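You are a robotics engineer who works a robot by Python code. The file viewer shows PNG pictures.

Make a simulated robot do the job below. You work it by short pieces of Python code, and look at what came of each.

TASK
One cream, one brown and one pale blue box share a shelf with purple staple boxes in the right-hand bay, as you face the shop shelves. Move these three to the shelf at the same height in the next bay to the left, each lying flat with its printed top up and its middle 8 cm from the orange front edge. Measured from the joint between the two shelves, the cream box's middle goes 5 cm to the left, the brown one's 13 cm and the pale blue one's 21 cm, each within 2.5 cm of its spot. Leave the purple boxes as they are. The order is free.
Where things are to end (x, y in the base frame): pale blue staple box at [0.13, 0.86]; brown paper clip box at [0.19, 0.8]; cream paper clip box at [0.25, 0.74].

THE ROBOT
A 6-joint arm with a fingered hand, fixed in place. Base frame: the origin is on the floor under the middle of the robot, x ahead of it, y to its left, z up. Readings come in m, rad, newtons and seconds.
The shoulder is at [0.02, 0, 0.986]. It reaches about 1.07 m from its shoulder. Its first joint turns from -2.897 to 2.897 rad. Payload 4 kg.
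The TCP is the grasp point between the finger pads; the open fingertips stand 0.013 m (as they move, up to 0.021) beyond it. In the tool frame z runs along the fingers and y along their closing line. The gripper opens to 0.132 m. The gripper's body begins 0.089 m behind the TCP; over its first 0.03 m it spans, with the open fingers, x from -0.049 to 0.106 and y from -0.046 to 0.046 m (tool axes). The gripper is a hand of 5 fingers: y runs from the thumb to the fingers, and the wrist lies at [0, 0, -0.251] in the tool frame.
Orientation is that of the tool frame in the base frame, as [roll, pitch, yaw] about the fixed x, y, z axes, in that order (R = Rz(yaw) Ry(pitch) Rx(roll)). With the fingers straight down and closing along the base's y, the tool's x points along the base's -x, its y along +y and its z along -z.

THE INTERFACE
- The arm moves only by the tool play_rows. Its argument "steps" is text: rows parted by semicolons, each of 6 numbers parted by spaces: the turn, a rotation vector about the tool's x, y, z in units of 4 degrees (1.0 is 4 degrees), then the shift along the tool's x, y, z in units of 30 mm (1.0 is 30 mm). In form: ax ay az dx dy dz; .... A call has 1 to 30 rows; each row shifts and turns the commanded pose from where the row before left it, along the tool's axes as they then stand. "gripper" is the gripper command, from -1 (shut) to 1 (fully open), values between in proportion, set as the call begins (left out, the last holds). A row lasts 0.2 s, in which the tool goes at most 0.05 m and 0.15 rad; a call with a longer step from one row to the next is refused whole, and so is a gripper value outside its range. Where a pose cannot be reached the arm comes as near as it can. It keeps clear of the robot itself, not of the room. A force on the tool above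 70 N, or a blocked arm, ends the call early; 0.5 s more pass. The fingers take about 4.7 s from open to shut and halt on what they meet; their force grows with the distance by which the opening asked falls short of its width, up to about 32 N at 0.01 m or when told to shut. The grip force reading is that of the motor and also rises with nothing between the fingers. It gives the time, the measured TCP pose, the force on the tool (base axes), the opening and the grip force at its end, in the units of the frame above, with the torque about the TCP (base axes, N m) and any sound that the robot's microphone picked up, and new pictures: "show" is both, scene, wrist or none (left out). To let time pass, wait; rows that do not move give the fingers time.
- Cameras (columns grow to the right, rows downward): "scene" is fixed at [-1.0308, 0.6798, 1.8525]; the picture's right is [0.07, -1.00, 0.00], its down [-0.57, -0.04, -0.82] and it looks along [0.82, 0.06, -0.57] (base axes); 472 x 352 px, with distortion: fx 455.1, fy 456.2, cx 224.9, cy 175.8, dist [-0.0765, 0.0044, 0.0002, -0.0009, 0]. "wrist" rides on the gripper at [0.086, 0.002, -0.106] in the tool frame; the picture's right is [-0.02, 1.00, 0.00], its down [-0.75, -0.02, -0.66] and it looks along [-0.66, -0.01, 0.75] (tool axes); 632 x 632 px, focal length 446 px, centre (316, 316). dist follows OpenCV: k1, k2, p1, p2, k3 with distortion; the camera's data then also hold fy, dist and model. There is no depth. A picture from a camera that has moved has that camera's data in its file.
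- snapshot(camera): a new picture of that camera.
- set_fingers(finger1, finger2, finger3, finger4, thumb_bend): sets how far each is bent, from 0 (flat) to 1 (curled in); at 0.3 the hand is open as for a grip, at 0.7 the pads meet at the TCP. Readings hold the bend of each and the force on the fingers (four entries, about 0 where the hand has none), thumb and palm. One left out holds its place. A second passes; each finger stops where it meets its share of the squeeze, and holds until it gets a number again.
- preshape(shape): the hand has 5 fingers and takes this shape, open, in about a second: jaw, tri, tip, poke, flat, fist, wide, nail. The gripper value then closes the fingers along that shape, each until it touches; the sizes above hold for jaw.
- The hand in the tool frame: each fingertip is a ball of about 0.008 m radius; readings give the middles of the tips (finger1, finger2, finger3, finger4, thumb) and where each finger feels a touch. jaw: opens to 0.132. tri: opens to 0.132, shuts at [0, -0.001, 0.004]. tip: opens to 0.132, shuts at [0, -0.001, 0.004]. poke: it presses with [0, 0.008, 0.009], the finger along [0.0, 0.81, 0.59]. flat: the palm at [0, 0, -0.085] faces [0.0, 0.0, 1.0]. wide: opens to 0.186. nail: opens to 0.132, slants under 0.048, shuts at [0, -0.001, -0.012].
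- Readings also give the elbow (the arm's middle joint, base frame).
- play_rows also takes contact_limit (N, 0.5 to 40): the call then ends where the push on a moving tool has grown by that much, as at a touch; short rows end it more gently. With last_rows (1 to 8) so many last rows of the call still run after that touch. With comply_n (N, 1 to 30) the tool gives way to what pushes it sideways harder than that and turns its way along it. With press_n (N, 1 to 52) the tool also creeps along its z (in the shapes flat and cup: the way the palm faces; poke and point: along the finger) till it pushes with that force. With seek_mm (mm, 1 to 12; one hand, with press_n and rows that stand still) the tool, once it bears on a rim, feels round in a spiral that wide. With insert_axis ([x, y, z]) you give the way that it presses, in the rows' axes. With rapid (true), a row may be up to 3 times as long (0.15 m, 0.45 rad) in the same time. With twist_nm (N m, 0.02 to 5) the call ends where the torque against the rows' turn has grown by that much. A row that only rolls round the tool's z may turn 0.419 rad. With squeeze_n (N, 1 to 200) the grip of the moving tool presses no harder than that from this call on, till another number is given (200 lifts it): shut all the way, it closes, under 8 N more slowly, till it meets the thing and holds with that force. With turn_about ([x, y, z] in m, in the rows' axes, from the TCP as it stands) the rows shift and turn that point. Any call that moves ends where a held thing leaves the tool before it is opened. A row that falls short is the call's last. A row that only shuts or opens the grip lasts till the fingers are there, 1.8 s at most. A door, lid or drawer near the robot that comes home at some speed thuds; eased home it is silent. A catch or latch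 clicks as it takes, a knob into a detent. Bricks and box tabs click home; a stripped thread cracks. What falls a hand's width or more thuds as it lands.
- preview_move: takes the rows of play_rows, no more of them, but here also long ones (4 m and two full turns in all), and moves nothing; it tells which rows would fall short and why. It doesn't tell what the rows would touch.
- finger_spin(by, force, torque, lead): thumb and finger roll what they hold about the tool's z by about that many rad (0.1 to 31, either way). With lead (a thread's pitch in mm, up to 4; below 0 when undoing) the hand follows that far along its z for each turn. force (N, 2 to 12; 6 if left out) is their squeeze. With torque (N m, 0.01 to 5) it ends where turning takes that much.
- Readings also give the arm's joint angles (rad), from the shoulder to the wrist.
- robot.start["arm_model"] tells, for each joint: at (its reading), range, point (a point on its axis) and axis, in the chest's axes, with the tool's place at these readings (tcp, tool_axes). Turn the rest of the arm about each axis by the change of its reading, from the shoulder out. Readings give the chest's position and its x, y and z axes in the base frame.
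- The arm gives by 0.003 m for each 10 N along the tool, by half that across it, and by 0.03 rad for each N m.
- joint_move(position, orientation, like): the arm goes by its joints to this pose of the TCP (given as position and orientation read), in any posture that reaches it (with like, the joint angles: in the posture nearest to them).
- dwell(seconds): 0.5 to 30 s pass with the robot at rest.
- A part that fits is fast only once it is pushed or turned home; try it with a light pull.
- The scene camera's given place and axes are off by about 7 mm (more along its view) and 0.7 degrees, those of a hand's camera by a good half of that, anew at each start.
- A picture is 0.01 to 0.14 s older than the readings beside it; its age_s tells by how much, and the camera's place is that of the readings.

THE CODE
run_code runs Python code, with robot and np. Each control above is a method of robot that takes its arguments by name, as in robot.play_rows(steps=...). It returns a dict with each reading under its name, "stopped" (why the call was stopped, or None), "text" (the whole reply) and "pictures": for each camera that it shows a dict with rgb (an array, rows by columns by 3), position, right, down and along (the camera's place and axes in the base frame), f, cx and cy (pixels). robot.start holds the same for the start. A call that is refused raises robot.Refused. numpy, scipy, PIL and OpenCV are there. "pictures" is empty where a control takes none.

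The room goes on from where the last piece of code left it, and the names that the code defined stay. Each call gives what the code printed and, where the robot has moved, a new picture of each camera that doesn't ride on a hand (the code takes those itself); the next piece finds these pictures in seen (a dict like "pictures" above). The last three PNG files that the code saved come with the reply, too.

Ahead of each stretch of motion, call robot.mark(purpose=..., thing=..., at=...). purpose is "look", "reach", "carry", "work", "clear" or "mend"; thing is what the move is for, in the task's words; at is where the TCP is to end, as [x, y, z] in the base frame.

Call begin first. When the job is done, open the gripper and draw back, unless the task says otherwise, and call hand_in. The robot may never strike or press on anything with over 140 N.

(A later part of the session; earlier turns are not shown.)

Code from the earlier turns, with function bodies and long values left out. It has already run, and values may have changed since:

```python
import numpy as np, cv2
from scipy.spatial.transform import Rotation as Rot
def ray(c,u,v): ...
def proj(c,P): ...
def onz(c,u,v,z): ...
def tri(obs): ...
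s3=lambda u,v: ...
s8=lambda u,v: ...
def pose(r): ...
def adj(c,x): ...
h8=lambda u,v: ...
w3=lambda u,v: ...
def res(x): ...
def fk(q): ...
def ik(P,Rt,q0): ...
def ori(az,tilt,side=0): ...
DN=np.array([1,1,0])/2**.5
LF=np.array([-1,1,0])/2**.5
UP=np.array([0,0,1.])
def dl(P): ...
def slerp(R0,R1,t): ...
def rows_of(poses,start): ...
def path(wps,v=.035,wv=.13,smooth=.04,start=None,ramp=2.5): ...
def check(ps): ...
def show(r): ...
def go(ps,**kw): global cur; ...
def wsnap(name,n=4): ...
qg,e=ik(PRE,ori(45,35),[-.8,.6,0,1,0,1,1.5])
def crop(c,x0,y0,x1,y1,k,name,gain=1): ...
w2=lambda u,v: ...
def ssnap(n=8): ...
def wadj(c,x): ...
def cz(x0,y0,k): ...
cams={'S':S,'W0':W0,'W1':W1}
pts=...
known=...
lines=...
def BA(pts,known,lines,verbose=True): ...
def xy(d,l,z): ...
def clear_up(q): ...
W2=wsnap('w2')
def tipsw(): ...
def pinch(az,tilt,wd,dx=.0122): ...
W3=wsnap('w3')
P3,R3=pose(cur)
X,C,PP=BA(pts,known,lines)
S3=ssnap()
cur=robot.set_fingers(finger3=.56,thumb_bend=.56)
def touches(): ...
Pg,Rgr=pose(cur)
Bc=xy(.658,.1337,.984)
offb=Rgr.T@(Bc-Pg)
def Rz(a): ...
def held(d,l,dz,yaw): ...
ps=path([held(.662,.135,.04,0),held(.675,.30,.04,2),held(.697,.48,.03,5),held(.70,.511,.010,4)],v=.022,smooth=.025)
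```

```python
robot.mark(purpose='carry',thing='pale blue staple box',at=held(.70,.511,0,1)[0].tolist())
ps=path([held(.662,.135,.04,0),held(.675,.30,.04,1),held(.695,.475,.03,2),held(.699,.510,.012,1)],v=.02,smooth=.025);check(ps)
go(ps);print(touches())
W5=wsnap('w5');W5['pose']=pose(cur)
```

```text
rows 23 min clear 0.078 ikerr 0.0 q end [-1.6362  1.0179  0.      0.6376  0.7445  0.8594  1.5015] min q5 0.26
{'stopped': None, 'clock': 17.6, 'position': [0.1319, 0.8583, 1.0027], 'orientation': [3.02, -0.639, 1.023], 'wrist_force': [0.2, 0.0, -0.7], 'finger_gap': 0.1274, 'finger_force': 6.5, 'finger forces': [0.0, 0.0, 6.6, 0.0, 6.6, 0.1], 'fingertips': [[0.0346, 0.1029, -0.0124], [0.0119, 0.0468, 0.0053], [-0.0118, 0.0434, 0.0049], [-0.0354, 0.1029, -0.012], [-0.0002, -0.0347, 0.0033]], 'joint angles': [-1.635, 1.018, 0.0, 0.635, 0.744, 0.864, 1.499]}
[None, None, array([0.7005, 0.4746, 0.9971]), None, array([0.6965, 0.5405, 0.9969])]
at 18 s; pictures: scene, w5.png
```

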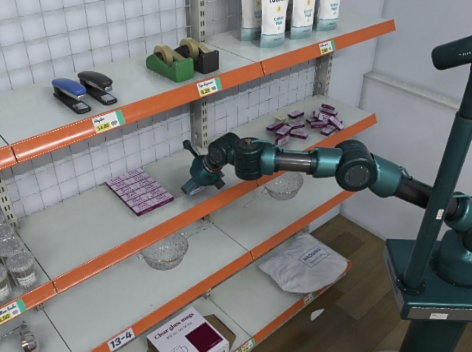

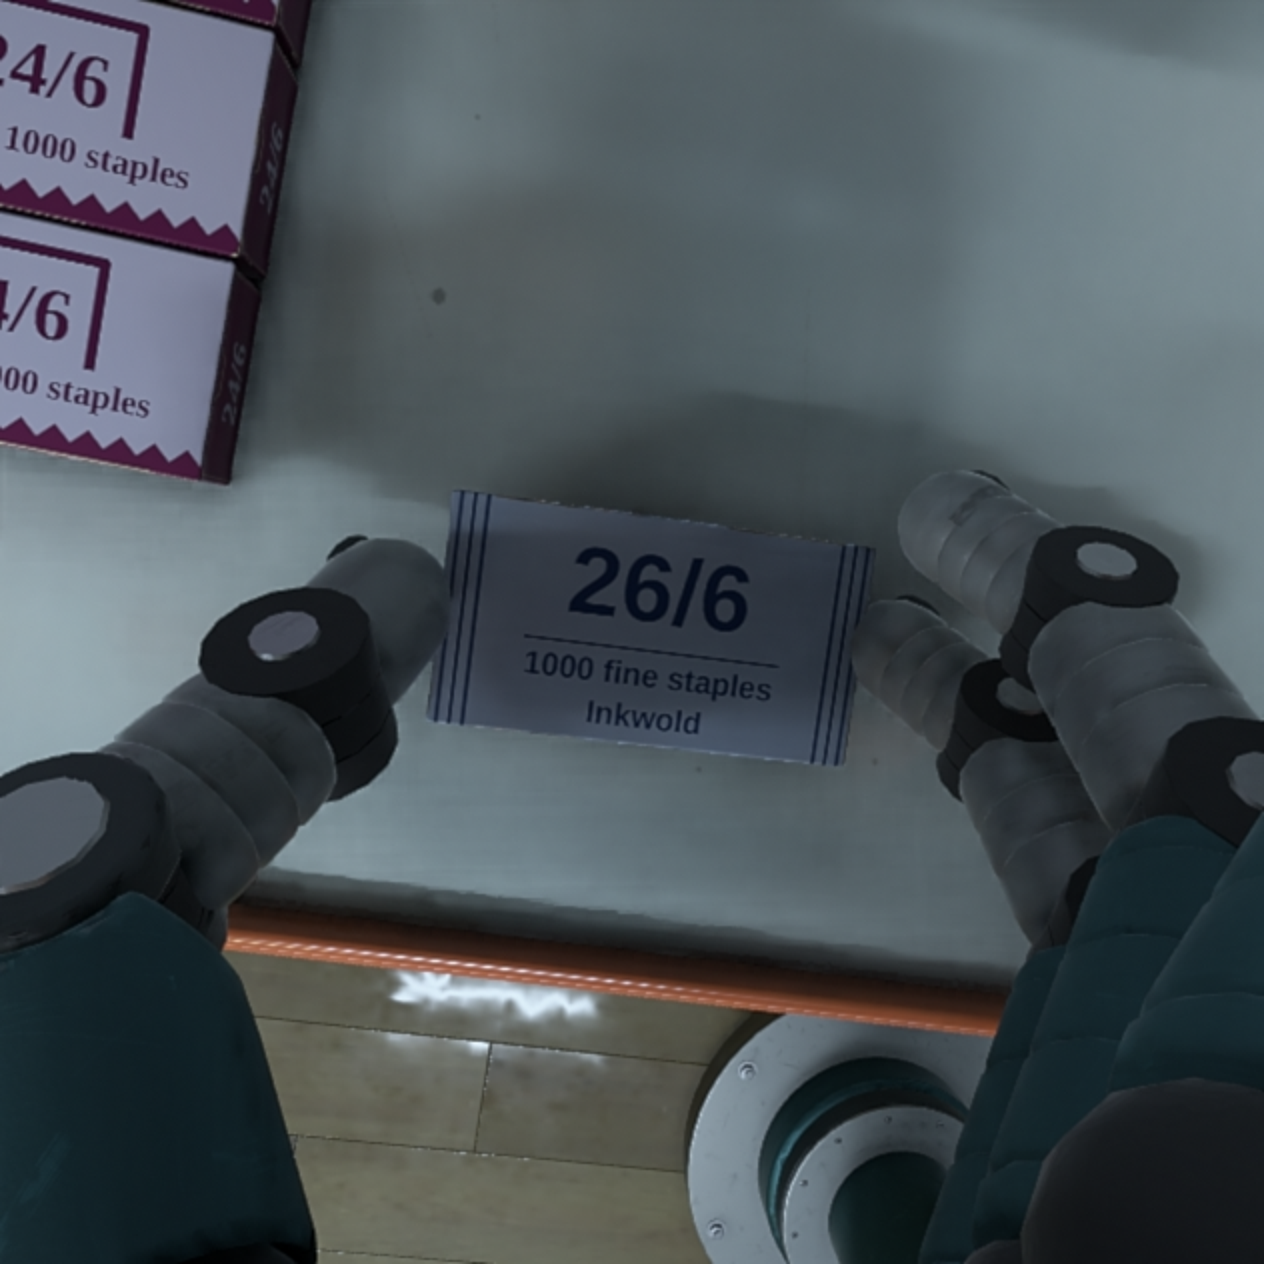

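```python
offb=(np.array(cur['touch'][2])+cur['touch'][4])/2
ps=path([held(.703,.513,.003,0)],v=.004,ramp=1)+[held(.703,.513,z,0) for z in np.arange(.002,-.0051,-.001)]
check(ps);go(ps,contact_limit=2.5);print(touches());print(tipsw())
```

```text
rows 12 min clear 0.092 ikerr 0.0 q end [-1.6395  1.0651  0.      0.5843  0.7687  0.8651  1.4969] min q5 0.86
{'stopped': None, 'clock': 18.8, 'position': [0.1318, 0.863, 0.9948], 'orientation': [3.022, -0.639, 1.006], 'wrist_force': [-0.8, -0.1, -0.9], 'finger_gap': 0.1274, 'finger_force': 6.5, 'finger forces': [0.0, 0.0, 6.7, 0.0, 6.7, 0.0], 'fingertips': [[0.0346, 0.1029, -0.0124], [0.0119, 0.0468, 0.0053], [-0.0118, 0.0434, 0.0049], [-0.0354, 0.1029, -0.012], [-0.0002, -0.0347, 0.0033]], 'joint angles': [-1.641, 1.066, 0.0, 0.55, 0.796, 0.892, 1.463]}
[None, None, array([0.7038, 0.4779, 0.9883]), None, array([0.7005, 0.5434, 0.9896])]
[[0.7383 0.4217 1.0352]
 [0.7229 0.4731 1.0022]
 [0.7036 0.4723 0.988 ]
 [0.6837 0.4094 0.9931]
 [0.7001 0.5512 0.9887]]
at 19 s; pictures: scene
```

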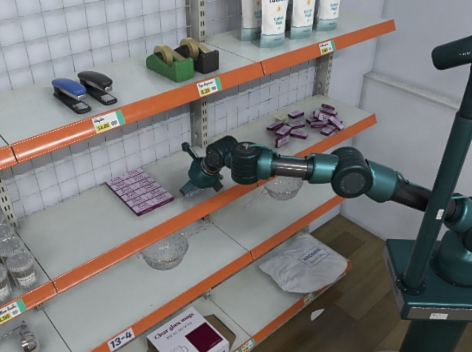

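```python
print(cur['text'])
ps=[held(.702,.511,z,y) for z,y in zip(np.arange(.003,-.0051,-.001),[.7,1.4]+[2]*10)]
check(ps);print(robot.preview_move(steps=rows_of(ps,pose(cur)))['text'])
```

```text
clock: 18.8
position: [0.1318, 0.863, 0.9948]
orientation: [3.022, -0.639, 1.006]
wrist_force: [-0.8, -0.1, -0.9]
moment: [0.0, -0.01, 0.02]
finger_gap: 0.1274
finger_force: 6.5
shape: fingers
bend: [0.01, 0.46, 0.49, 0.01, 0.55]
finger forces: [0.0, 0.0, 6.7, 0.0, 6.7, 0.0]
fingertips: [[0.0346, 0.1029, -0.0124], [0.0119, 0.0468, 0.0053], [-0.0118, 0.0434, 0.0049], [-0.0354, 0.1029, -0.012], [-0.0002, -0.0347, 0.0033]]
touch: [-, -, [-0.0105, 0.038, 0.0049], -, [-0.0008, -0.0269, 0.0027]]
joint angles: [-1.641, 1.066, 0.0, 0.55, 0.796, 0.892, 1.463]
elbow: [-0.0078, 0.4185, 1.1665]
out of reach, approached as far as the arm can: row 4 (row 4: the arm would meet the robot's body; short by 0.003 m and 0.0 rad)
joints allow a turn about the tool's z of: [1.571, -4.363]
chest position: [-0.0011, 0.0007, 0.9855]
chest axes: [[1.0, 0.0, 0.0], [0.0, 1.0, 0.0], [0.0, 0.0, 1.0]]
rows 9 min clear 0.099 ikerr 0.0 q end [-1.6266  1.011   0.      0.7026  0.6782  0.8134  1.5546] min q5 0.81
every row is in reach
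fingertips at the last pose, as now bent (base frame): [[0.227, 0.824, 1.026], [0.178, 0.847, 0.993], [0.165, 0.833, 0.979], [0.198, 0.775, 0.984], [0.105, 0.884, 0.979]]
at 19 s; pictures: scene
```

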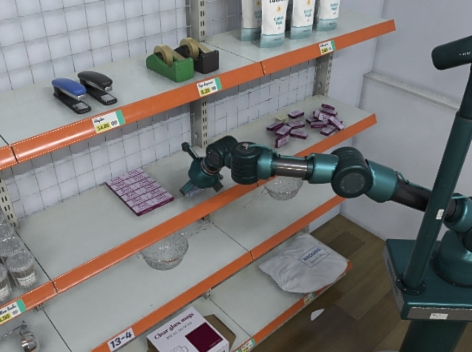

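```python
def go(ps,**kw):
    global cur
    cur=robot.play_rows(steps=rows_of(ps,pose(cur)),**kw);show(cur)
    for l in cur['text'].split('\n'):
        if 'reach' in l or 'sound' in l or 'hear' in l: print('!!',l)
    return cur
go(ps,contact_limit=2.5);print(touches());print(tipsw())
W6=wsnap('w6');W6['pose']=pose(cur)
```

```text
{'stopped': "stopped in row 8: the force on the tool changed by as much as was asked; the commanded pose now lies on the row's line, as far along as the tool got", 'clock': 21.0, 'position': [0.1332, 0.8647, 0.9876], 'orientation': [3.013, -0.643, 1.047], 'wrist_force': [-0.8, 0.4, 0.9], 'finger_gap': 0.1272, 'finger_force': 6.1, 'finger forces': [0.1, 0.1, 6.6, 0.0, 6.7, 0.1], 'fingertips': [[0.0346, 0.1029, -0.0124], [0.0119, 0.0468, 0.0053], [-0.0118, 0.0434, 0.0049], [-0.0354, 0.1029, -0.012], [0.001, -0.0346, 0.0024]], 'joint angles': [-1.627, 1.011, 0.0, 0.693, 0.686, 0.817, 1.539]}
[None, None, array([0.7071, 0.4777, 0.9803]), None, array([0.7023, 0.5431, 0.9816])]
[[0.7436 0.4234 1.0287]
 [0.7266 0.4741 0.9953]
 [0.7074 0.4725 0.9811]
 [0.6897 0.4089 0.9865]
 [0.7015 0.5514 0.9827]]
at 21 s; pictures: scene, w6.png
```

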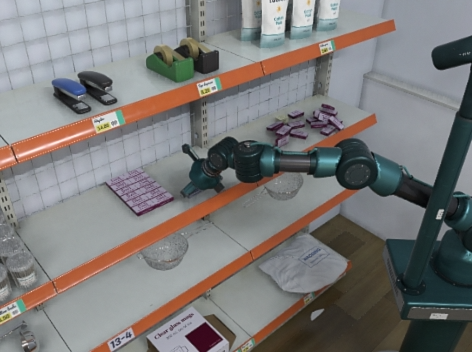

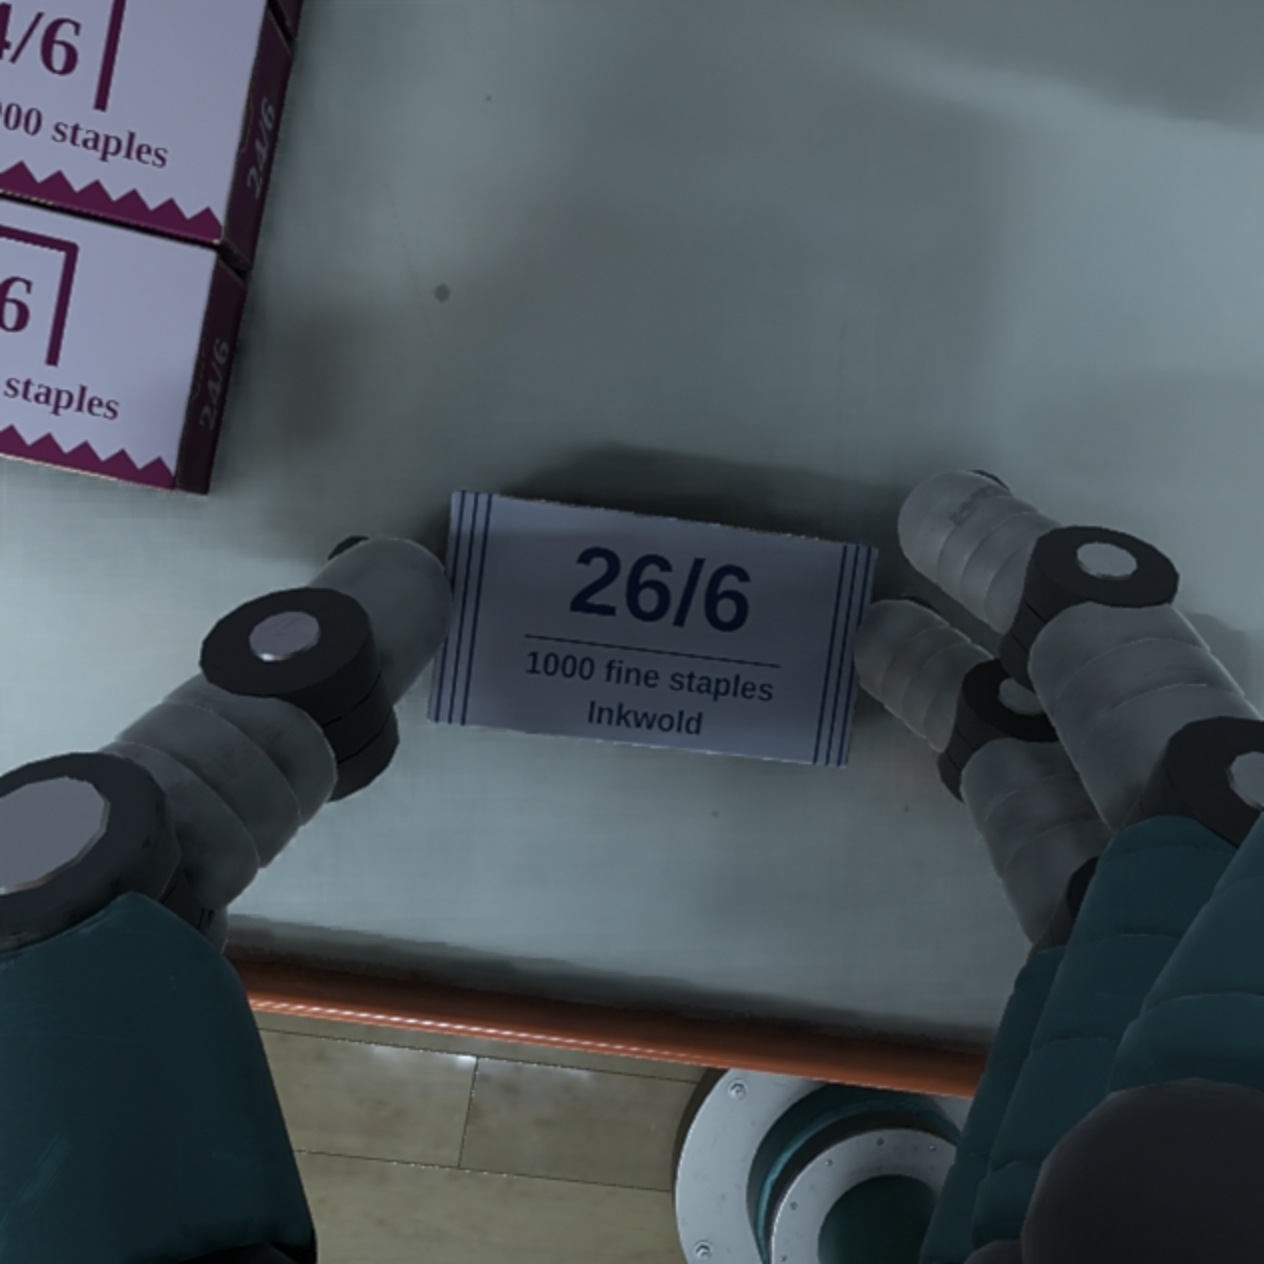

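```python
ZS=.970
for n,u in dict(leanA_FLb=(305,363),leanA_Rt=(430,312),leanB_FLb=(405,415),leanB_L=(365,395),flatR=(505,268)).items():print(n,dl(onz(C['S'],*s8(*u),.976)))
for k,us in dict(W1=[(136,187),(72,33),(331,111)],W2=[(254,125),(531,64)]).items():
    print(k,[dl(onz(C[k],*w2(*u),.994)) for u in us])
print(dl(onz(C['W1'],*w2(835,143),.973)),dl(onz(C['W2'],*w2(1124,208),.973)),dl(onz(C['W2'],*w2(1101,30),.973)))
def fingerpts(x,tip):
    m=np.array([x,.035,-.095]);t=np.array(tip);u=np.linspace(0,1,15)[:,None]
    return m+(t-m)*u+np.sin(np.pi*u)*np.array([0,.008,-.005])
def boxdist(p,lo,hi): return np.linalg.norm(np.maximum(np.maximum(np.array(lo)-p,p-np.array(hi)),0))
Gbr=xy(.759,.1905,.986)
for az in(63,70):
 for t in(22,26,30,35):
  for dx in(.0122,):
    Rg,off=pinch(az,t,.048,dx);T=Gbr-Rg@off
    f4=[dl(T+Rg@a) for a in fingerpts(-.035,[-.0354,.103,-.012])]
    cl=min(boxdist(a,[.714,.038,.97],[.733,.106,1.009]) for a in f4)-.012
    q,e=ik(T+UP*.03,Rg,qg)
    R2=Rz(46-63.5)@Rg;q2,e2=ik(xy(.702,.425,1.0)-R2@off,R2,[-1.6,1,0,.7,.6,.8,1.7])
    print(az,t,round(cl,4),f4[-1],round(clear_up(q),3),round(e,4),q2,round(e2,4),round(clear_up(q2),3))
```

```text
leanA_FLb [0.839  0.0283 0.976 ]
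leanA_Rt [ 0.8339 -0.0584  0.976 ]
leanB_FLb [0.77   0.0297 0.976 ]
leanB_L [0.7966 0.0297 0.976 ]
flatR [ 0.8407 -0.124   0.976 ]
W1 [array([0.737 , 0.2084, 0.994 ]), array([0.7709, 0.2204, 0.994 ]), array([0.7526, 0.162 , 0.994 ])]
W2 [array([0.7383, 0.2083, 0.994 ]), array([0.7545, 0.1614, 0.994 ])]
[0.7515 0.0415 0.973 ] [0.7521 0.0338 0.973 ] [0.7879 0.0432 0.973 ]
63 22 0.0193 [0.7762 0.0846 1.0001] -0.004 0.0 [-1.5066  1.0213  0.      0.5246  0.8126  1.1976  1.2888] 0.0042 0.041
63 26 0.0157 [0.7753 0.0843 0.9989] 0.005 0.0 [-1.51    0.9336  0.      0.7308  0.6675  1.0459  1.4589] 0.0 0.048
63 30 0.012 [0.7745 0.084  0.9977] 0.015 0.0 [-1.5193  0.875   0.      0.877   0.6121  0.907   1.5445] 0.0 0.059
63 35 0.0073 [0.7736 0.0837 0.996 ] 0.03 0.0 [-1.5358  0.8281  0.      1.0075  0.5968  0.7545  1.6043] 0.0 0.077
70 22 0.0281 [0.789  0.0874 1.0001] -0.005 0.0 [-1.4741  0.9422  0.      0.6914  0.5567  1.1337  1.4025] 0.0 0.039
70 26 0.0241 [0.7881 0.087  0.9989] 0.002 0.0 [-1.4789  0.8724  0.      0.8566  0.485   0.9814  1.4948] 0.0 0.048
70 30 0.02 [0.7874 0.0867 0.9977] 0.012 0.0 [-1.4887  0.8257  0.      0.975   0.4647  0.8493  1.5416] 0.0 0.059
70 35 0.0145 [0.7865 0.0863 0.996 ] 0.026 0.0 [-1.5034  0.7824  0.      1.096   0.4627  0.6957  1.5829] 0.0 0.077
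at 21 s; pictures: none, as the robot has not moved
```

```python
Rg,off=pinch(67,33,.048);Gbr=xy(.761,.191,.985);T=Gbr-Rg@off
P,Rr=pose(cur)
wps=[(P+UP*.04-DN*.012,Rr),(xy(.70,.30,1.04),slerp(Rr,Rg,.65)),(T+UP*.038-DN*.008,Rg)]
ps=path(wps,v=.025,smooth=.025);check(ps);t=robot.preview_move(steps=rows_of(ps,pose(cur)))['text'];print(t)
print(np.array([dl(a) for a,b in ps]))
assert 'every row' in t
robot.mark(purpose='clear',thing='pale blue staple box',at=P.tolist())
cur=robot.set_fingers(finger3=.45,thumb_bend=.48);show(cur)
robot.mark(purpose='reach',thing='brown paper clip box',at=T.tolist())
go(path(wps,v=.025,smooth=.025),gripper=.27);print(cur['shape'],tipsw())
W7=wsnap('w7');W7['pose']=pose(cur)
```

```text
rows 17 min clear 0.021 ikerr 0.0 q end [-1.037   0.5926  0.      1.3721 -0.051   0.6011  1.306 ] min q5 0.56
would fall short: row 2 (row 2: the arm would meet the robot's body; short by 0.011 m and 0.0 rad; another posture of the arm reaches the last pose)
fingertips at the last pose, as now bent (base frame): [[0.498, 0.665, 1.072], [0.445, 0.669, 1.038], [0.437, 0.65, 1.025], [0.487, 0.606, 1.034], [0.365, 0.679, 1.024]]
[[0.7028 0.5172 0.9971]
 [0.6973 0.5168 1.0156]
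 [0.6941 0.5043 1.0279]
 [0.6947 0.4801 1.0297]
 [0.6954 0.4555 1.0311]
 [0.6962 0.4308 1.0325]
 [0.6969 0.4062 1.0339]
 [0.6976 0.3816 1.0353]
 [0.6983 0.3569 1.0367]
 [0.6991 0.3323 1.0382]
 [0.7003 0.3078 1.0394]
 [0.7078 0.285  1.0385]
 [0.7191 0.2631 1.0364]
 [0.7304 0.2413 1.0343]
 [0.7417 0.2195 1.0322]
 [0.7508 0.202  1.0306]
 [0.7553 0.1933 1.0297]]
Traceback (most recent call last):
  File "code23", line 6, in <module>
    assert 'every row' in t
           ^^^^^^^^^^^^^^^^
AssertionError
at 21 s; pictures: scene
```

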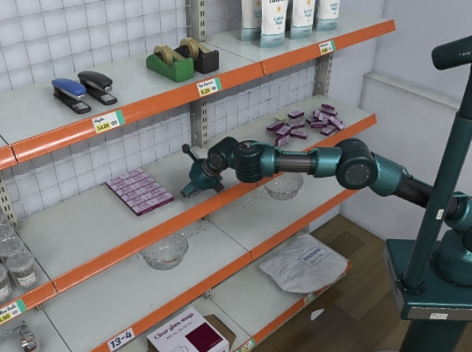

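```python
wps=[(P+UP*.04-DN*.003-LF*.004,Rz(5)@Rr),(xy(.705,.30,1.04),slerp(Rr,Rg,.7)),(T+UP*.038-DN*.008,Rg)]
def ok(ps):
    check(ps);t=robot.preview_move(steps=rows_of(ps,pose(cur)))['text'];print(t.split('\n')[0]);assert 'every row' in t;return ps
ok(path(wps,v=.025,smooth=.025))
robot.mark(purpose='clear',thing='pale blue staple box',at=P.tolist())
cur=robot.set_fingers(finger3=.45,thumb_bend=.48);show(cur)
robot.mark(purpose='reach',thing='brown paper clip box',at=T.tolist())
go(ok(path(wps,v=.025,smooth=.025)),gripper=.27);print(cur['shape'],tipsw())
W7=wsnap('w7');W7['pose']=pose(cur)
```

```text
rows 17 min clear 0.021 ikerr 0.0 q end [-1.037   0.5926  0.      1.3721 -0.051   0.6011  1.306 ] min q5 0.57
every row is in reach
{'stopped': None, 'clock': 22.3, 'position': [0.1329, 0.865, 0.9876], 'orientation': [3.016, -0.646, 1.043], 'wrist_force': [-1.9, 0.1, 0.8], 'finger_gap': 0.1412, 'finger_force': 0.3, 'finger forces': [0.0, 0.0, 0.0, 0.0, 1.1, 0.0], 'fingertips': [[0.0346, 0.1029, -0.0124], [0.0119, 0.0468, 0.0053], [-0.0121, 0.0481, 0.0045], [-0.0354, 0.1029, -0.012], [0.0002, -0.0489, 0.0016]], 'joint angles': [-1.627, 1.009, 0.0, 0.696, 0.681, 0.815, 1.546]}
rows 17 min clear 0.021 ikerr 0.0 q end [-1.037   0.5926  0.      1.3721 -0.051   0.6011  1.306 ] min q5 0.57
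every row is in reach
{'stopped': None, 'clock': 26.1, 'position': [0.396, 0.6686, 1.031], 'orientation': [2.995, -0.561, 1.387], 'wrist_force': [0.6, -0.3, 0.2], 'finger_gap': 0.0827, 'finger_force': 0.1, 'finger forces': [0.0, 0.0, 0.0, 0.0, 0.1, 0.0], 'fingertips': [[0.0346, 0.1029, -0.0124], [0.0123, 0.0486, 0.0055], [-0.0115, 0.0499, 0.0055], [-0.0354, 0.1029, -0.012], [0.0007, -0.0513, 0.003]], 'joint angles': [-1.038, 0.586, 0.0, 1.379, -0.051, 0.6, 1.306]}
tip [[0.8216 0.1187 1.0725]
 [0.7883 0.1579 1.0389]
 [0.7723 0.1453 1.0264]
 [0.7729 0.0852 1.0349]
 [0.7294 0.2377 1.0225]]
at 26 s; pictures: scene, w7.png
```

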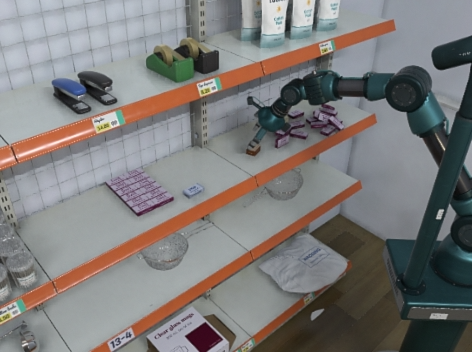

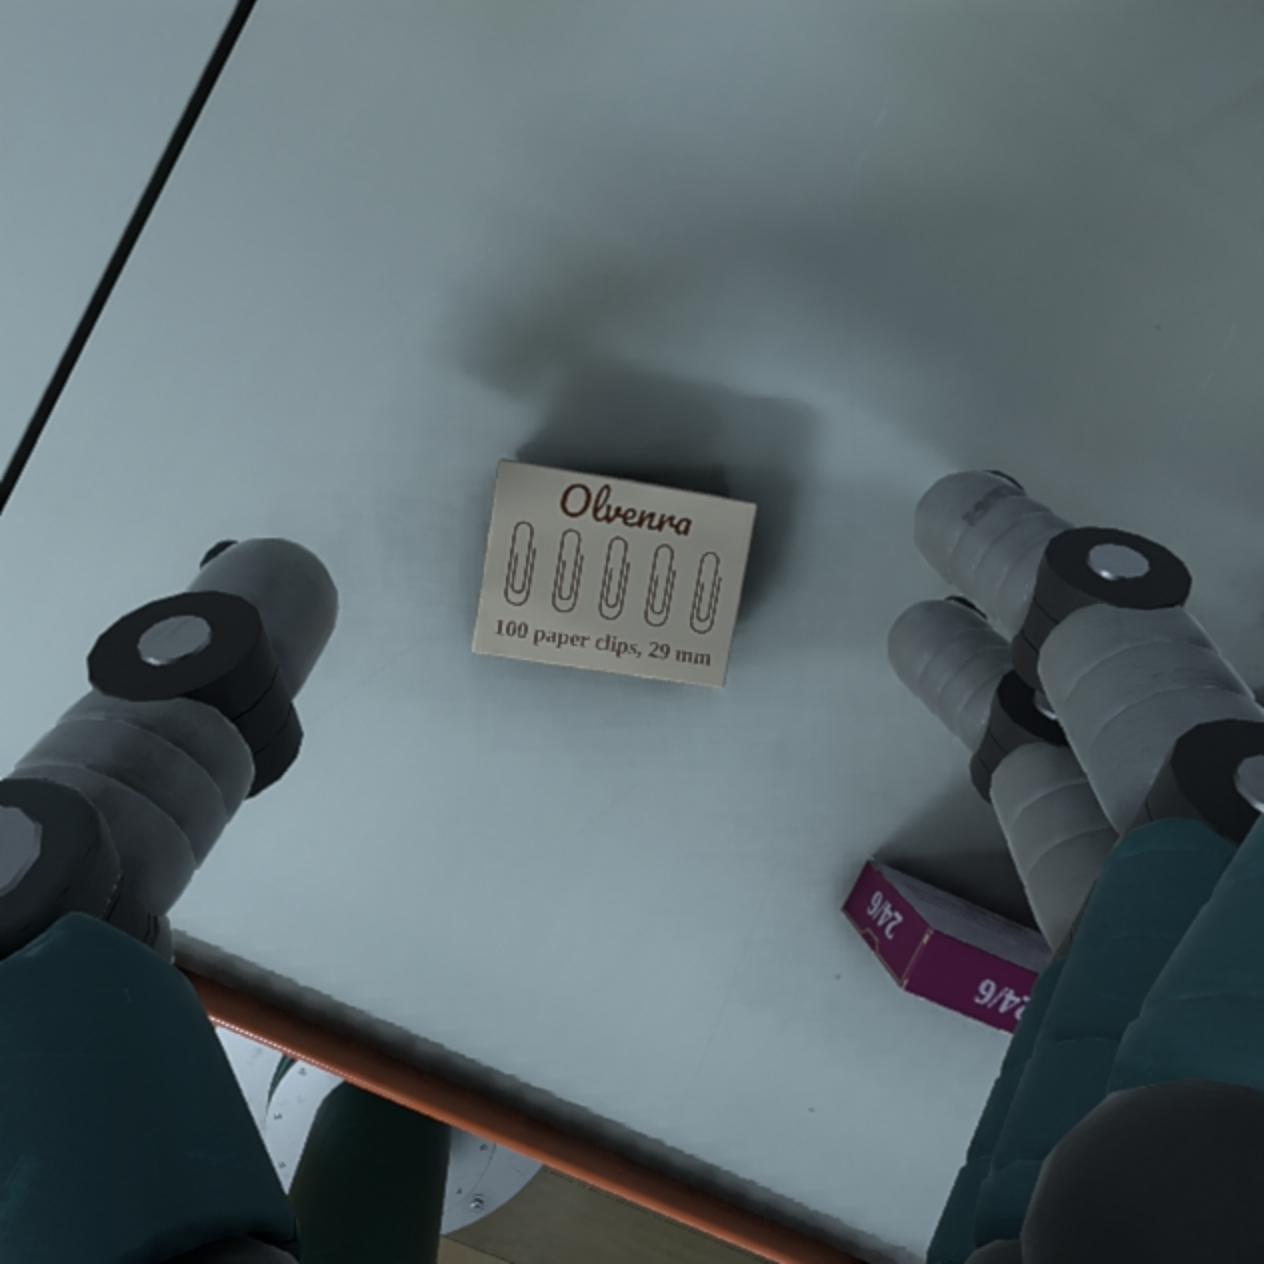

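```python
cams['W7']=W7
for n,uv in dict(brFLt=(472,652),brBLt=(500,459),stFLb=(842,908),stBLt=(931,928),stFLt=(905,987),dot2=(838,976),dot3=(811,1110)).items():pts[n].append(('W7',w2(*uv)))
pts['brFRt']=[('W1',w2(331,111)),('W2',w2(531,64)),('W7',w2(724,687))]
Pq,Rq=W2['pose']
for t,u in[([0.0124,0.0534,0.0051],(990,522)),([-0.0121,0.0531,0.0048],(955,647)),([-0.0003,-0.0574,0.003],(241,600))]:known.append(('W2',Pq+Rq@t,w2(*u),1.5))
X,C,PP=BA(pts,known,lines)
cb=np.array([onz(C['W7'],*w2(*u),.994) for u in[(472,652),(724,687),(757,504),(500,459)]]);e=np.roll(cb,-1,0)-cb
print(dl(cb.mean(0)),np.linalg.norm(e,axis=1),np.degrees(np.arctan2(e[:,1],e[:,0])))
print('joint',[dl(onz(C['W7'],*w2(*u),.970)) for u in[(247,0),(3,497)]])
```

```text
S [ 0.0001 -0.0049 -0.002  -0.0005 -0.011  -0.0036] W [-0.0007  0.0017 -0.0151 -0.0004 -0.0011  0.0029] ang 45.24919579709554 lines [0.6374 0.9798 0.616  0.9469] [0.0003 0.0015 0.0004 0.0017] rms 1.1053305088940797 4.201106680468598
endtop [ 0.6404 -0.4208  0.9781] 0.0074
endbot [ 0.6207 -0.4194  0.9429] 0.007
ltop [ 0.647  -0.42    0.6251] 0.0071
lbot [ 0.6282 -0.4204  0.5882] 0.007
pb [ 0.6895 -0.0252  0.9764] 0.0015
pt [ 0.69   -0.0262  0.9871] 0.0016
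pt2 [ 0.7035 -0.0552  0.9904] 0.0016
blueBL [0.6732 0.1716 0.9874] 0.0018
blueBR [0.6735 0.1068 0.9879] 0.0015
brFLt [0.7306 0.2078 0.9964] 0.0013
brBLt [0.764  0.2209 0.9947] 0.0013
brFLb [0.7315 0.2079 0.973 ] 0.0022
brFRb [0.7464 0.1622 0.9769] 0.0019
stFLb [0.7137 0.1048 0.976 ] 0.0014
stFRb [0.7176 0.0409 0.9772] 0.0014
blueFL [0.6389 0.1715 0.9883] 0.0026
blueFR [0.639  0.1067 0.9887] 0.0015
dot1 [0.7158 0.2412 0.9688] 0.0028
dot2 [0.6989 0.0969 0.9758] 0.0013
dot3 [0.667  0.085  0.9766] 0.0014
stBLt [0.7266 0.1062 1.0098] 0.0012
stFLt [0.7138 0.1053 1.0103] 0.0013
stFRt [0.7179 0.0421 1.0118] 0.0012
brFRt [0.7472 0.1627 0.9967] 0.0013
[0.7554 0.1915 0.994 ] [0.0496 0.0363 0.0495 0.0365] [ -24.6132   65.3692  155.1253 -114.7988]
joint [array([0.8161, 0.3042, 0.97  ]), array([0.709 , 0.3032, 0.97  ])]
at 26 s; pictures: none, as the robot has not moved
```

```python
Gbr=xy(.7575,.1915,.9855);T=Gbr-Rg@off
go(ok(path([(T,Rg)],v=.005,ramp=2)),gripper=0.0,contact_limit=2.5);print(tipsw(),touches())
assert cur['stopped'] is None
cur=robot.set_fingers(finger3=.61,thumb_bend=.60);show(cur);print(cur['bend'],tipsw(),touches())
W8=wsnap('w8');W8['pose']=pose(cur)
```

```text
rows 9 min clear 0.023 ikerr 0.0 q end [-1.0362  0.6304  0.      1.4116 -0.049   0.5239  1.3011] min q5 0.52
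every row is in reach
{'stopped': None, 'clock': 28.4, 'position': [0.4019, 0.6754, 0.9928], 'orientation': [2.995, -0.561, 1.385], 'wrist_force': [0.7, -0.8, -0.8], 'finger_gap': 0.0663, 'finger_force': 0.0, 'finger forces': [0.0, 0.0, 0.0, 0.0, 0.0, 0.0], 'fingertips': [[0.0347, 0.0995, -0.0086], [0.0117, 0.0407, 0.0048], [-0.012, 0.0416, 0.0048], [-0.0353, 0.0994, -0.0094], [-0.0001, -0.0441, 0.0024]], 'joint angles': [-1.037, 0.634, 0.0, 1.407, -0.049, 0.525, 1.3]}
Traceback (most recent call last):
  File "code26", line 2, in <module>
    go(ok(path([(T,Rg)],v=.005,ramp=2)),gripper=0.0,contact_limit=2.5);print(tipsw(),touches())
                                                                                     ~~~~~~~^^
  File "code16", line 3, in touches
    P,Rr=pose(cur);return [None if t is None else dl(P+Rr@t) for t in cur['touch']]
                                                                      ~~~^^^^^^^^^
KeyError: 'touch'
at 28 s; pictures: scene
```

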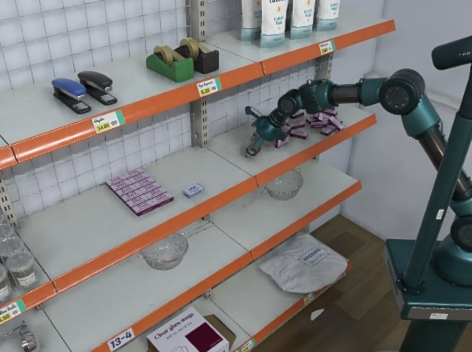

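```python
def touches():
    P,Rr=pose(cur);return [None if t is None else dl(P+Rr@t) for t in cur.get('touch',[])]
print(tipsw(),cur['bend'])
W8=wsnap('w8');W8['pose']=pose(cur)
```

```text
[[0.8307 0.1228 1.0308]
 [0.7925 0.1648 1.    ]
 [0.7764 0.1527 0.9875]
 [0.7813 0.0893 0.9942]
 [0.7411 0.2317 0.9853]] [0.04, 0.5, 0.5, 0.04, 0.5]
at 28 s; pictures: w8.png
```

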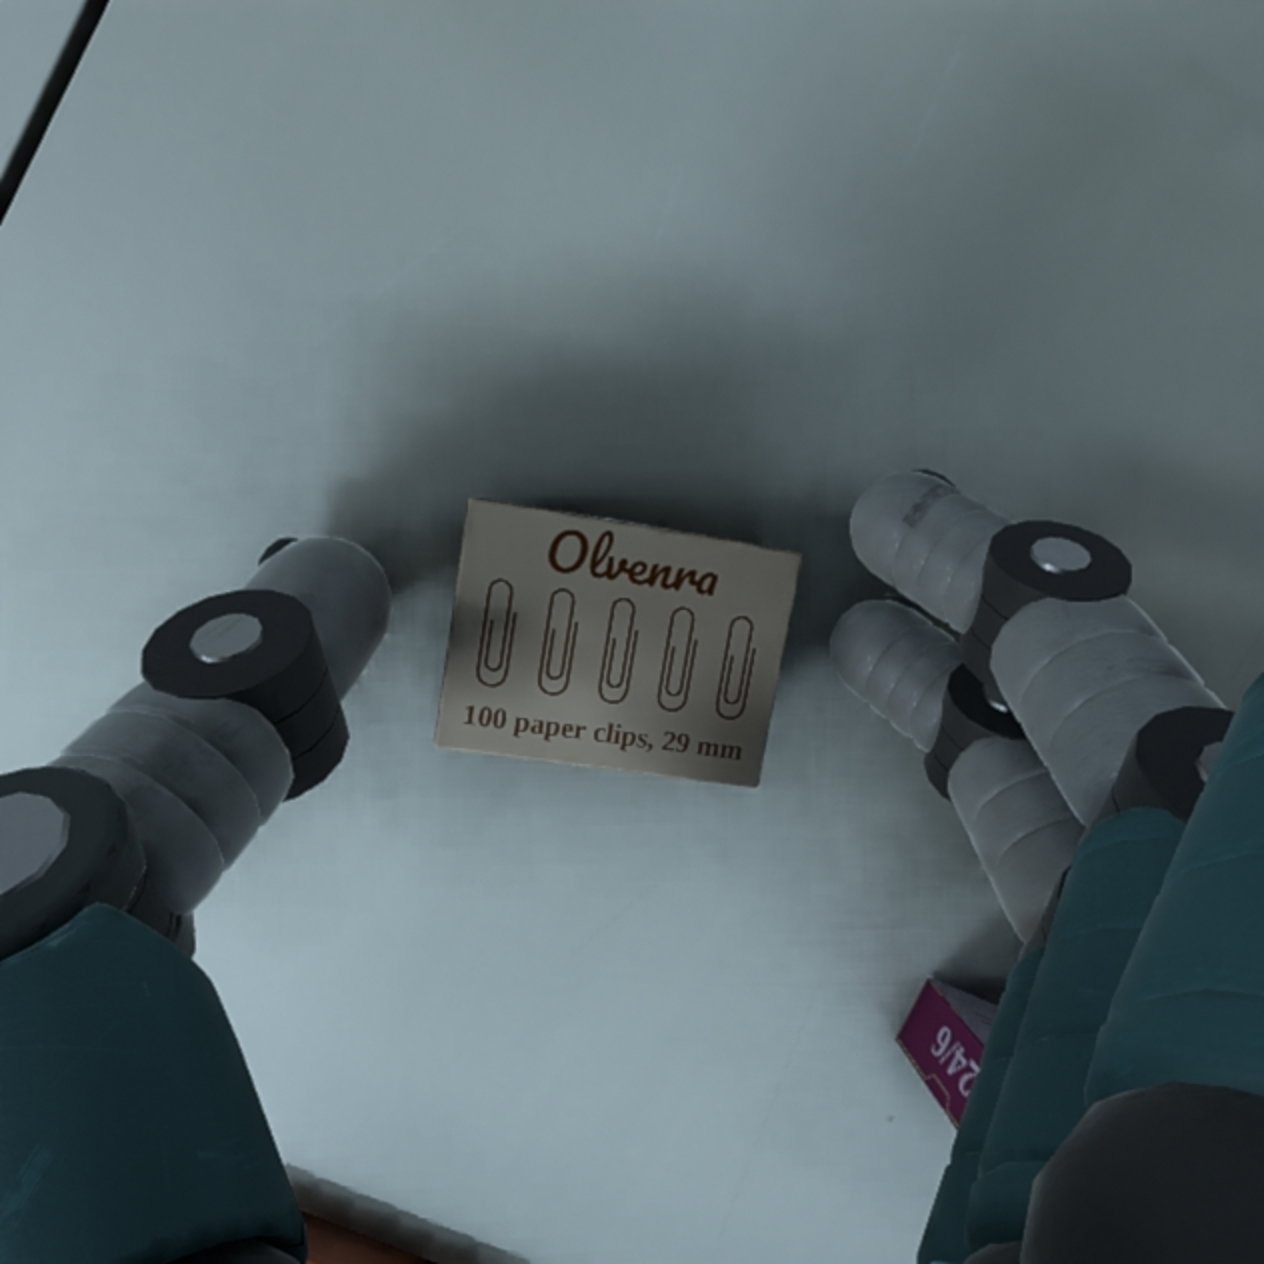

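```python
cur=robot.set_fingers(finger3=.635,thumb_bend=.572);show(cur);print(cur['bend'],tipsw(),touches())
W9=wsnap('w9');W9['pose']=pose(cur)
```

```text
{'stopped': None, 'clock': 29.7, 'position': [0.402, 0.6753, 0.993], 'orientation': [2.995, -0.561, 1.385], 'wrist_force': [0.1, -0.2, 0.4], 'finger_gap': 0.1212, 'finger_force': 1.7, 'finger forces': [0.1, 0.0, 1.4, 0.0, 1.2, 0.0], 'fingertips': [[0.035, 0.0972, -0.0085], [0.0117, 0.0407, 0.0048], [-0.0113, 0.0313, 0.0068], [-0.0348, 0.0984, -0.0079], [0.0004, -0.034, 0.0033]], 'joint angles': [-1.037, 0.632, 0.0, 1.407, -0.049, 0.525, 1.3]}
[0.04, 0.5, 0.56, 0.04, 0.57] [[0.8299 0.1248 1.0308]
 [0.7925 0.1647 1.0002]
 [0.7728 0.1621 0.9852]
 [0.782  0.0906 0.9933]
 [0.747  0.2233 0.9862]] [None, None, array([0.7687, 0.1691, 0.9857]), None, array([0.7504, 0.2136, 0.9865])]
at 30 s; pictures: scene, w9.png
```

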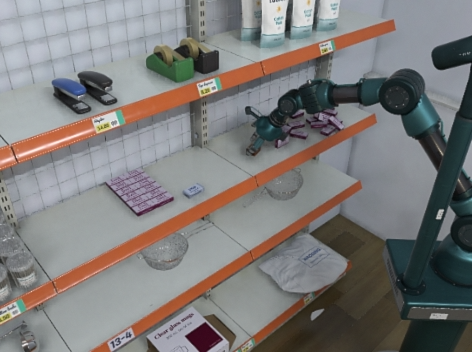

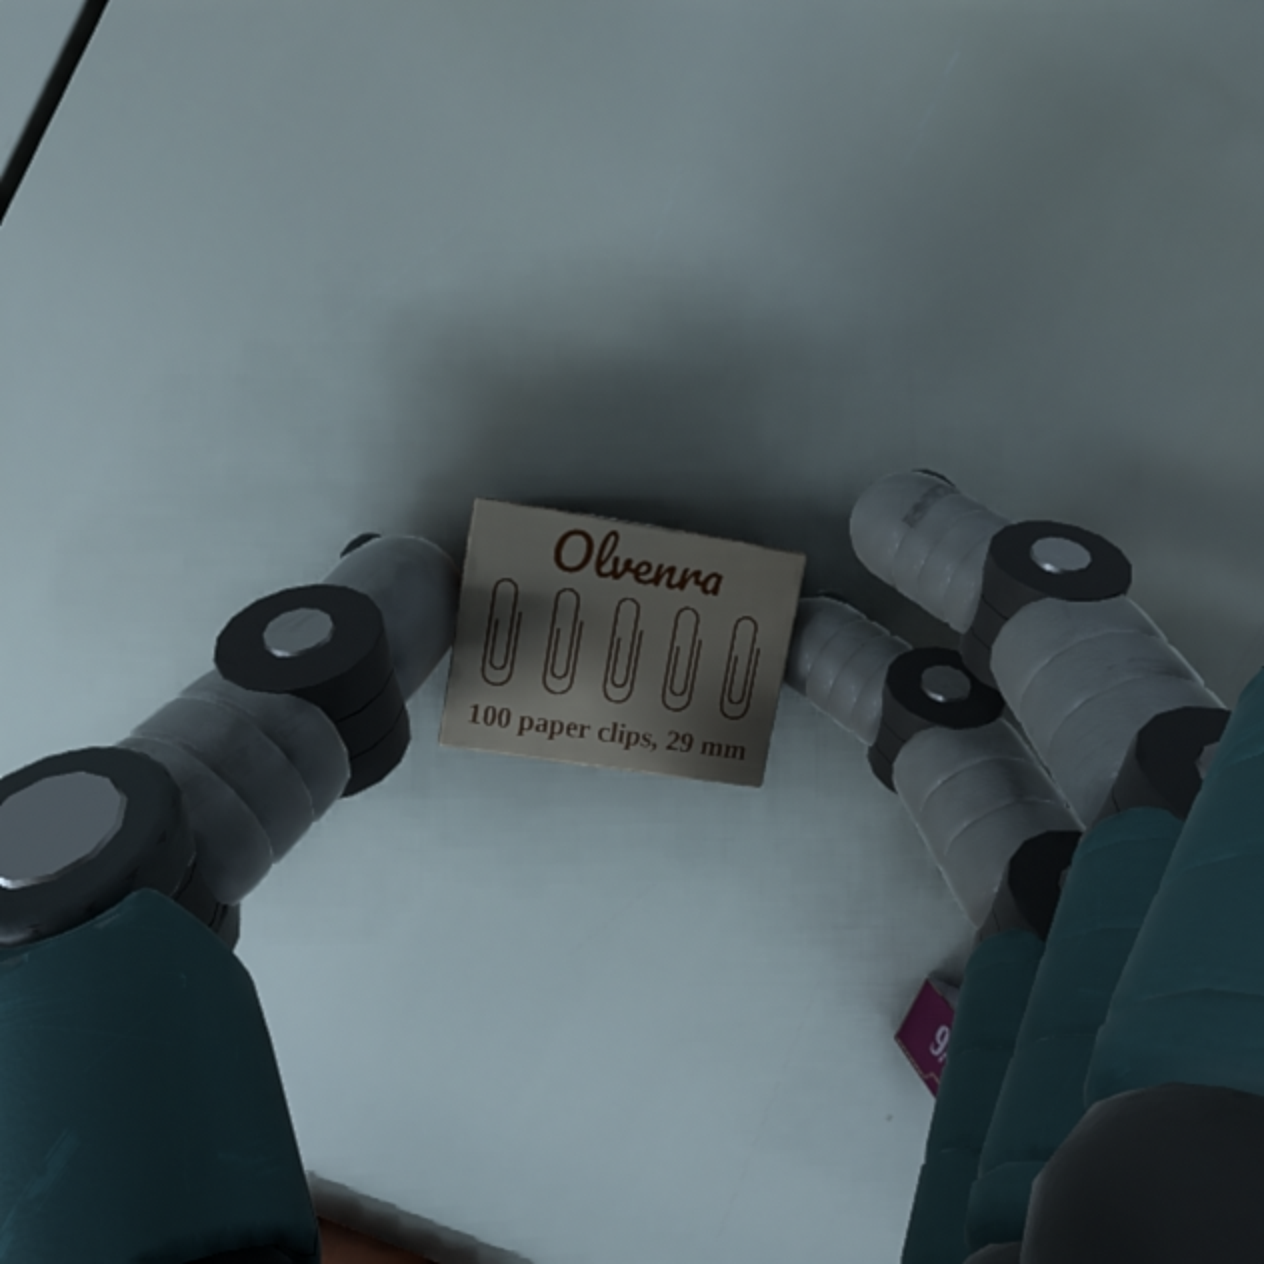

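```python
cur=robot.set_fingers(finger3=.635,thumb_bend=.595);show(cur);print(cur['bend'],touches())
assert cur['finger forces'][4]>3.5
Pg,Rgr=pose(cur);Bc=Pg+Rgr@((np.array(cur['touch'][2])+cur['touch'][4])/2)-.002*np.array([np.cos(1.14),np.sin(1.14),0]);offb=Rgr.T@(Bc-Pg)
robot.mark(purpose='carry',thing='brown paper clip box',at=held(.702,.425,0,-18)[0].tolist())
ps=ok(path([held(.756,.196,.035,0),held(.725,.31,.035,-7),held(.704,.405,.03,-17),held(.702,.424,.012,-18)],v=.018,wv=.05,smooth=.04))
go(ps);print(touches(),tipsw())
W10=wsnap('w10');W10['pose']=pose(cur)
```

```text
{'stopped': None, 'clock': 30.6, 'position': [0.4017, 0.6753, 0.9932], 'orientation': [2.994, -0.561, 1.385], 'wrist_force': [-0.9, 0.2, 0.2], 'finger_gap': 0.1165, 'finger_force': 5.7, 'finger forces': [0.0, 0.0, 5.6, 0.1, 6.0, 0.1], 'fingertips': [[0.035, 0.0972, -0.0085], [0.0117, 0.0407, 0.0048], [-0.0118, 0.0344, 0.0073], [-0.0348, 0.0984, -0.0079], [0.0, -0.0279, 0.0026]], 'joint angles': [-1.037, 0.632, 0.0, 1.407, -0.049, 0.525, 1.3]}
[0.04, 0.5, 0.54, 0.04, 0.6] [None, None, array([0.7717, 0.1653, 0.9863]), None, array([0.7524, 0.2105, 0.9858])]
rows 17 min clear 0.024 ikerr 0.0 q end [-1.5176  0.8272  0.      0.9982  0.5345  0.7853  1.5776] min q5 0.54
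every row is in reach
{'stopped': None, 'clock': 34.5, 'position': [0.1946, 0.8007, 1.0052], 'orientation': [2.997, -0.555, 1.076], 'wrist_force': [0.1, -0.5, -0.3], 'finger_gap': 0.1161, 'finger_force': 5.6, 'finger forces': [0.1, 0.0, 5.7, 0.0, 5.7, 0.1], 'fingertips': [[0.035, 0.0972, -0.0085], [0.0117, 0.0407, 0.0048], [-0.0118, 0.0344, 0.0073], [-0.0348, 0.0984, -0.0079], [0.0002, -0.0268, 0.0023]], 'joint angles': [-1.517, 0.826, 0.0, 1.0, 0.525, 0.791, 1.578]}
[None, None, array([0.705 , 0.3984, 0.9973]), None, array([0.7   , 0.4476, 0.9994])] [[0.7482 0.3427 1.0427]
 [0.7245 0.392  1.0123]
 [0.7054 0.3924 0.9971]
 [0.6919 0.3246 1.0056]
 [0.6995 0.4546 1.0001]]
at 34 s; pictures: scene, w10.png
```

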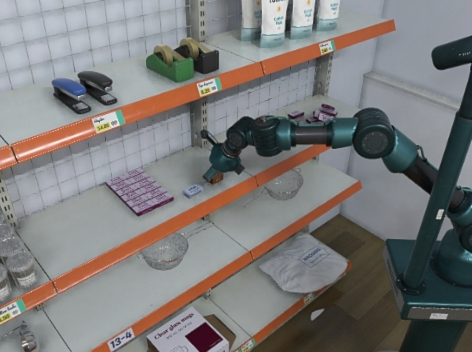

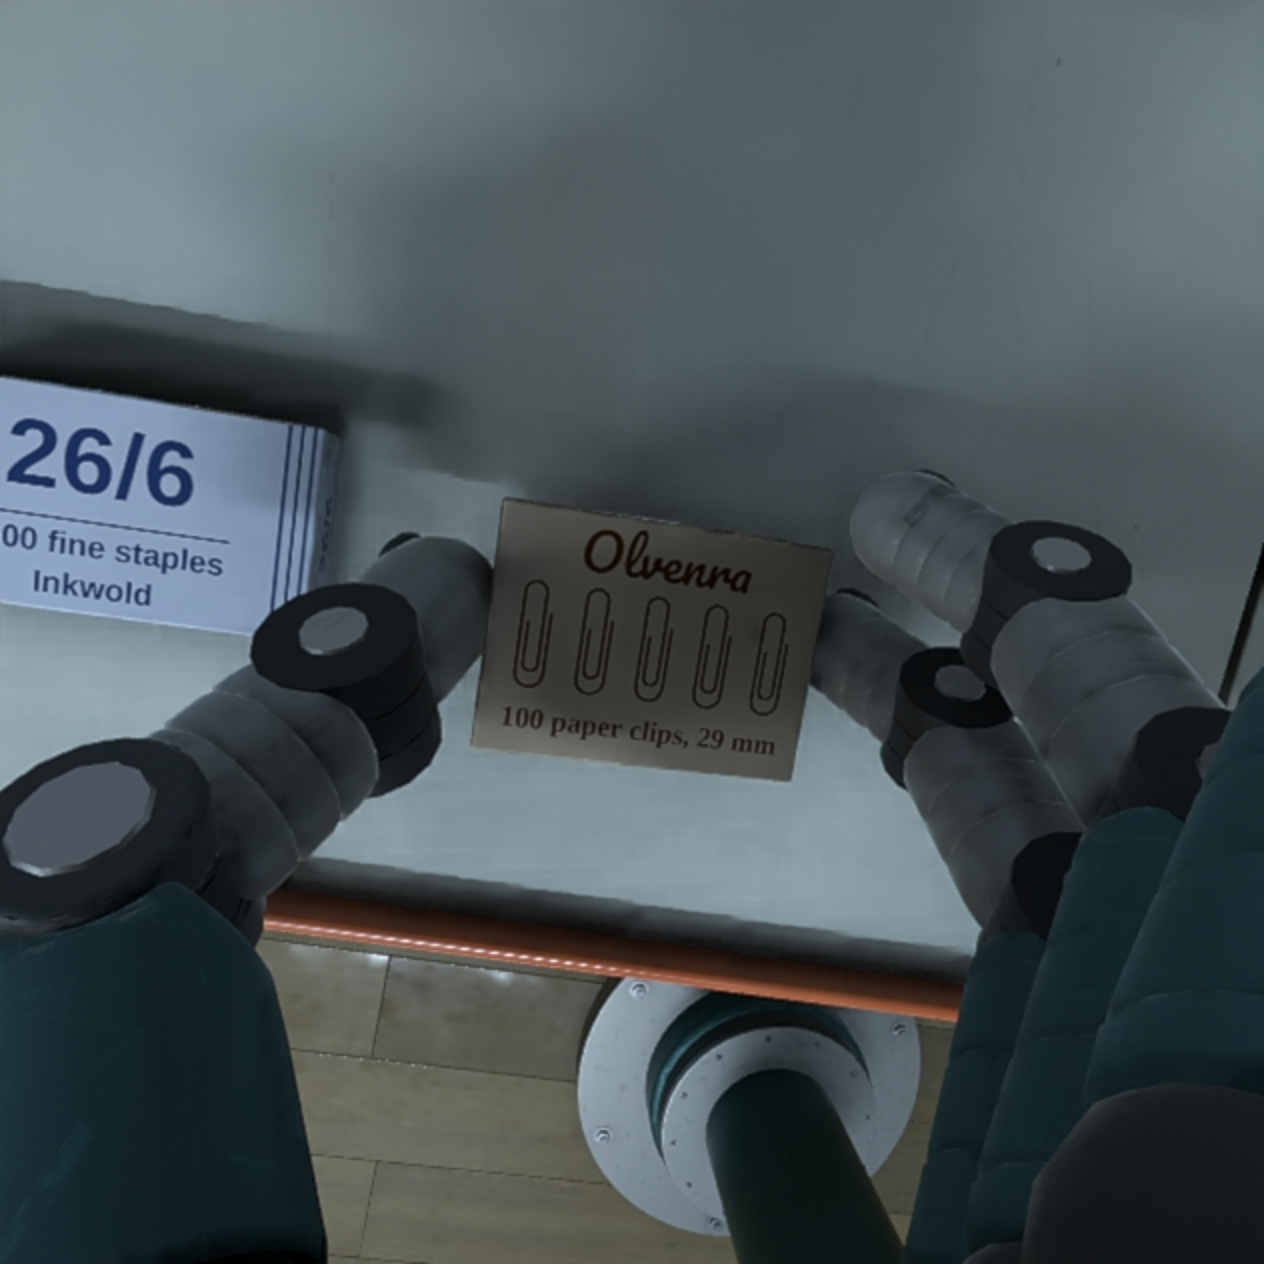

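```python
ps=ok(path([held(.703,.428,.002,-18)],v=.004,ramp=1)+[held(.703,.428,z,-18) for z in np.arange(.001,-.0061,-.001)])
go(ps,contact_limit=2.5);print(touches(),tipsw())
S4=ssnap(24);crop(S4,255,100,325,155,18,'c',1.5)
```

```text
rows 11 min clear 0.074 ikerr 0.0 q end [-1.5192  0.8438  0.      1.0158  0.519   0.7559  1.6021] min q5 0.76
every row is in reach
{'stopped': "stopped in row 9: the force on the tool changed by as much as was asked; the commanded pose now lies on the row's line, as far along as the tool got", 'clock': 36.8, 'position': [0.1927, 0.8056, 0.9921], 'orientation': [2.987, -0.559, 1.072], 'wrist_force': [-0.3, 0.1, 0.4], 'finger_gap': 0.1155, 'finger_force': 5.1, 'finger forces': [0.0, 0.0, 5.6, 0.0, 5.9, 0.1], 'fingertips': [[0.035, 0.0972, -0.0085], [0.0117, 0.0407, 0.0048], [-0.0118, 0.0344, 0.0073], [-0.0348, 0.0984, -0.0079], [0.0002, -0.0268, 0.0023]], 'joint angles': [-1.524, 0.85, 0.0, 0.99, 0.539, 0.777, 1.583]}
[None, None, array([0.7068, 0.403 , 0.9845]), None, array([0.7015, 0.4525, 0.9854])] [[0.7493 0.3474 1.0305]
 [0.7262 0.3967 0.9996]
 [0.7072 0.3972 0.9842]
 [0.6931 0.3295 0.9931]
 [0.7019 0.4595 0.9868]]
at 37 s; pictures: scene, c.png
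```

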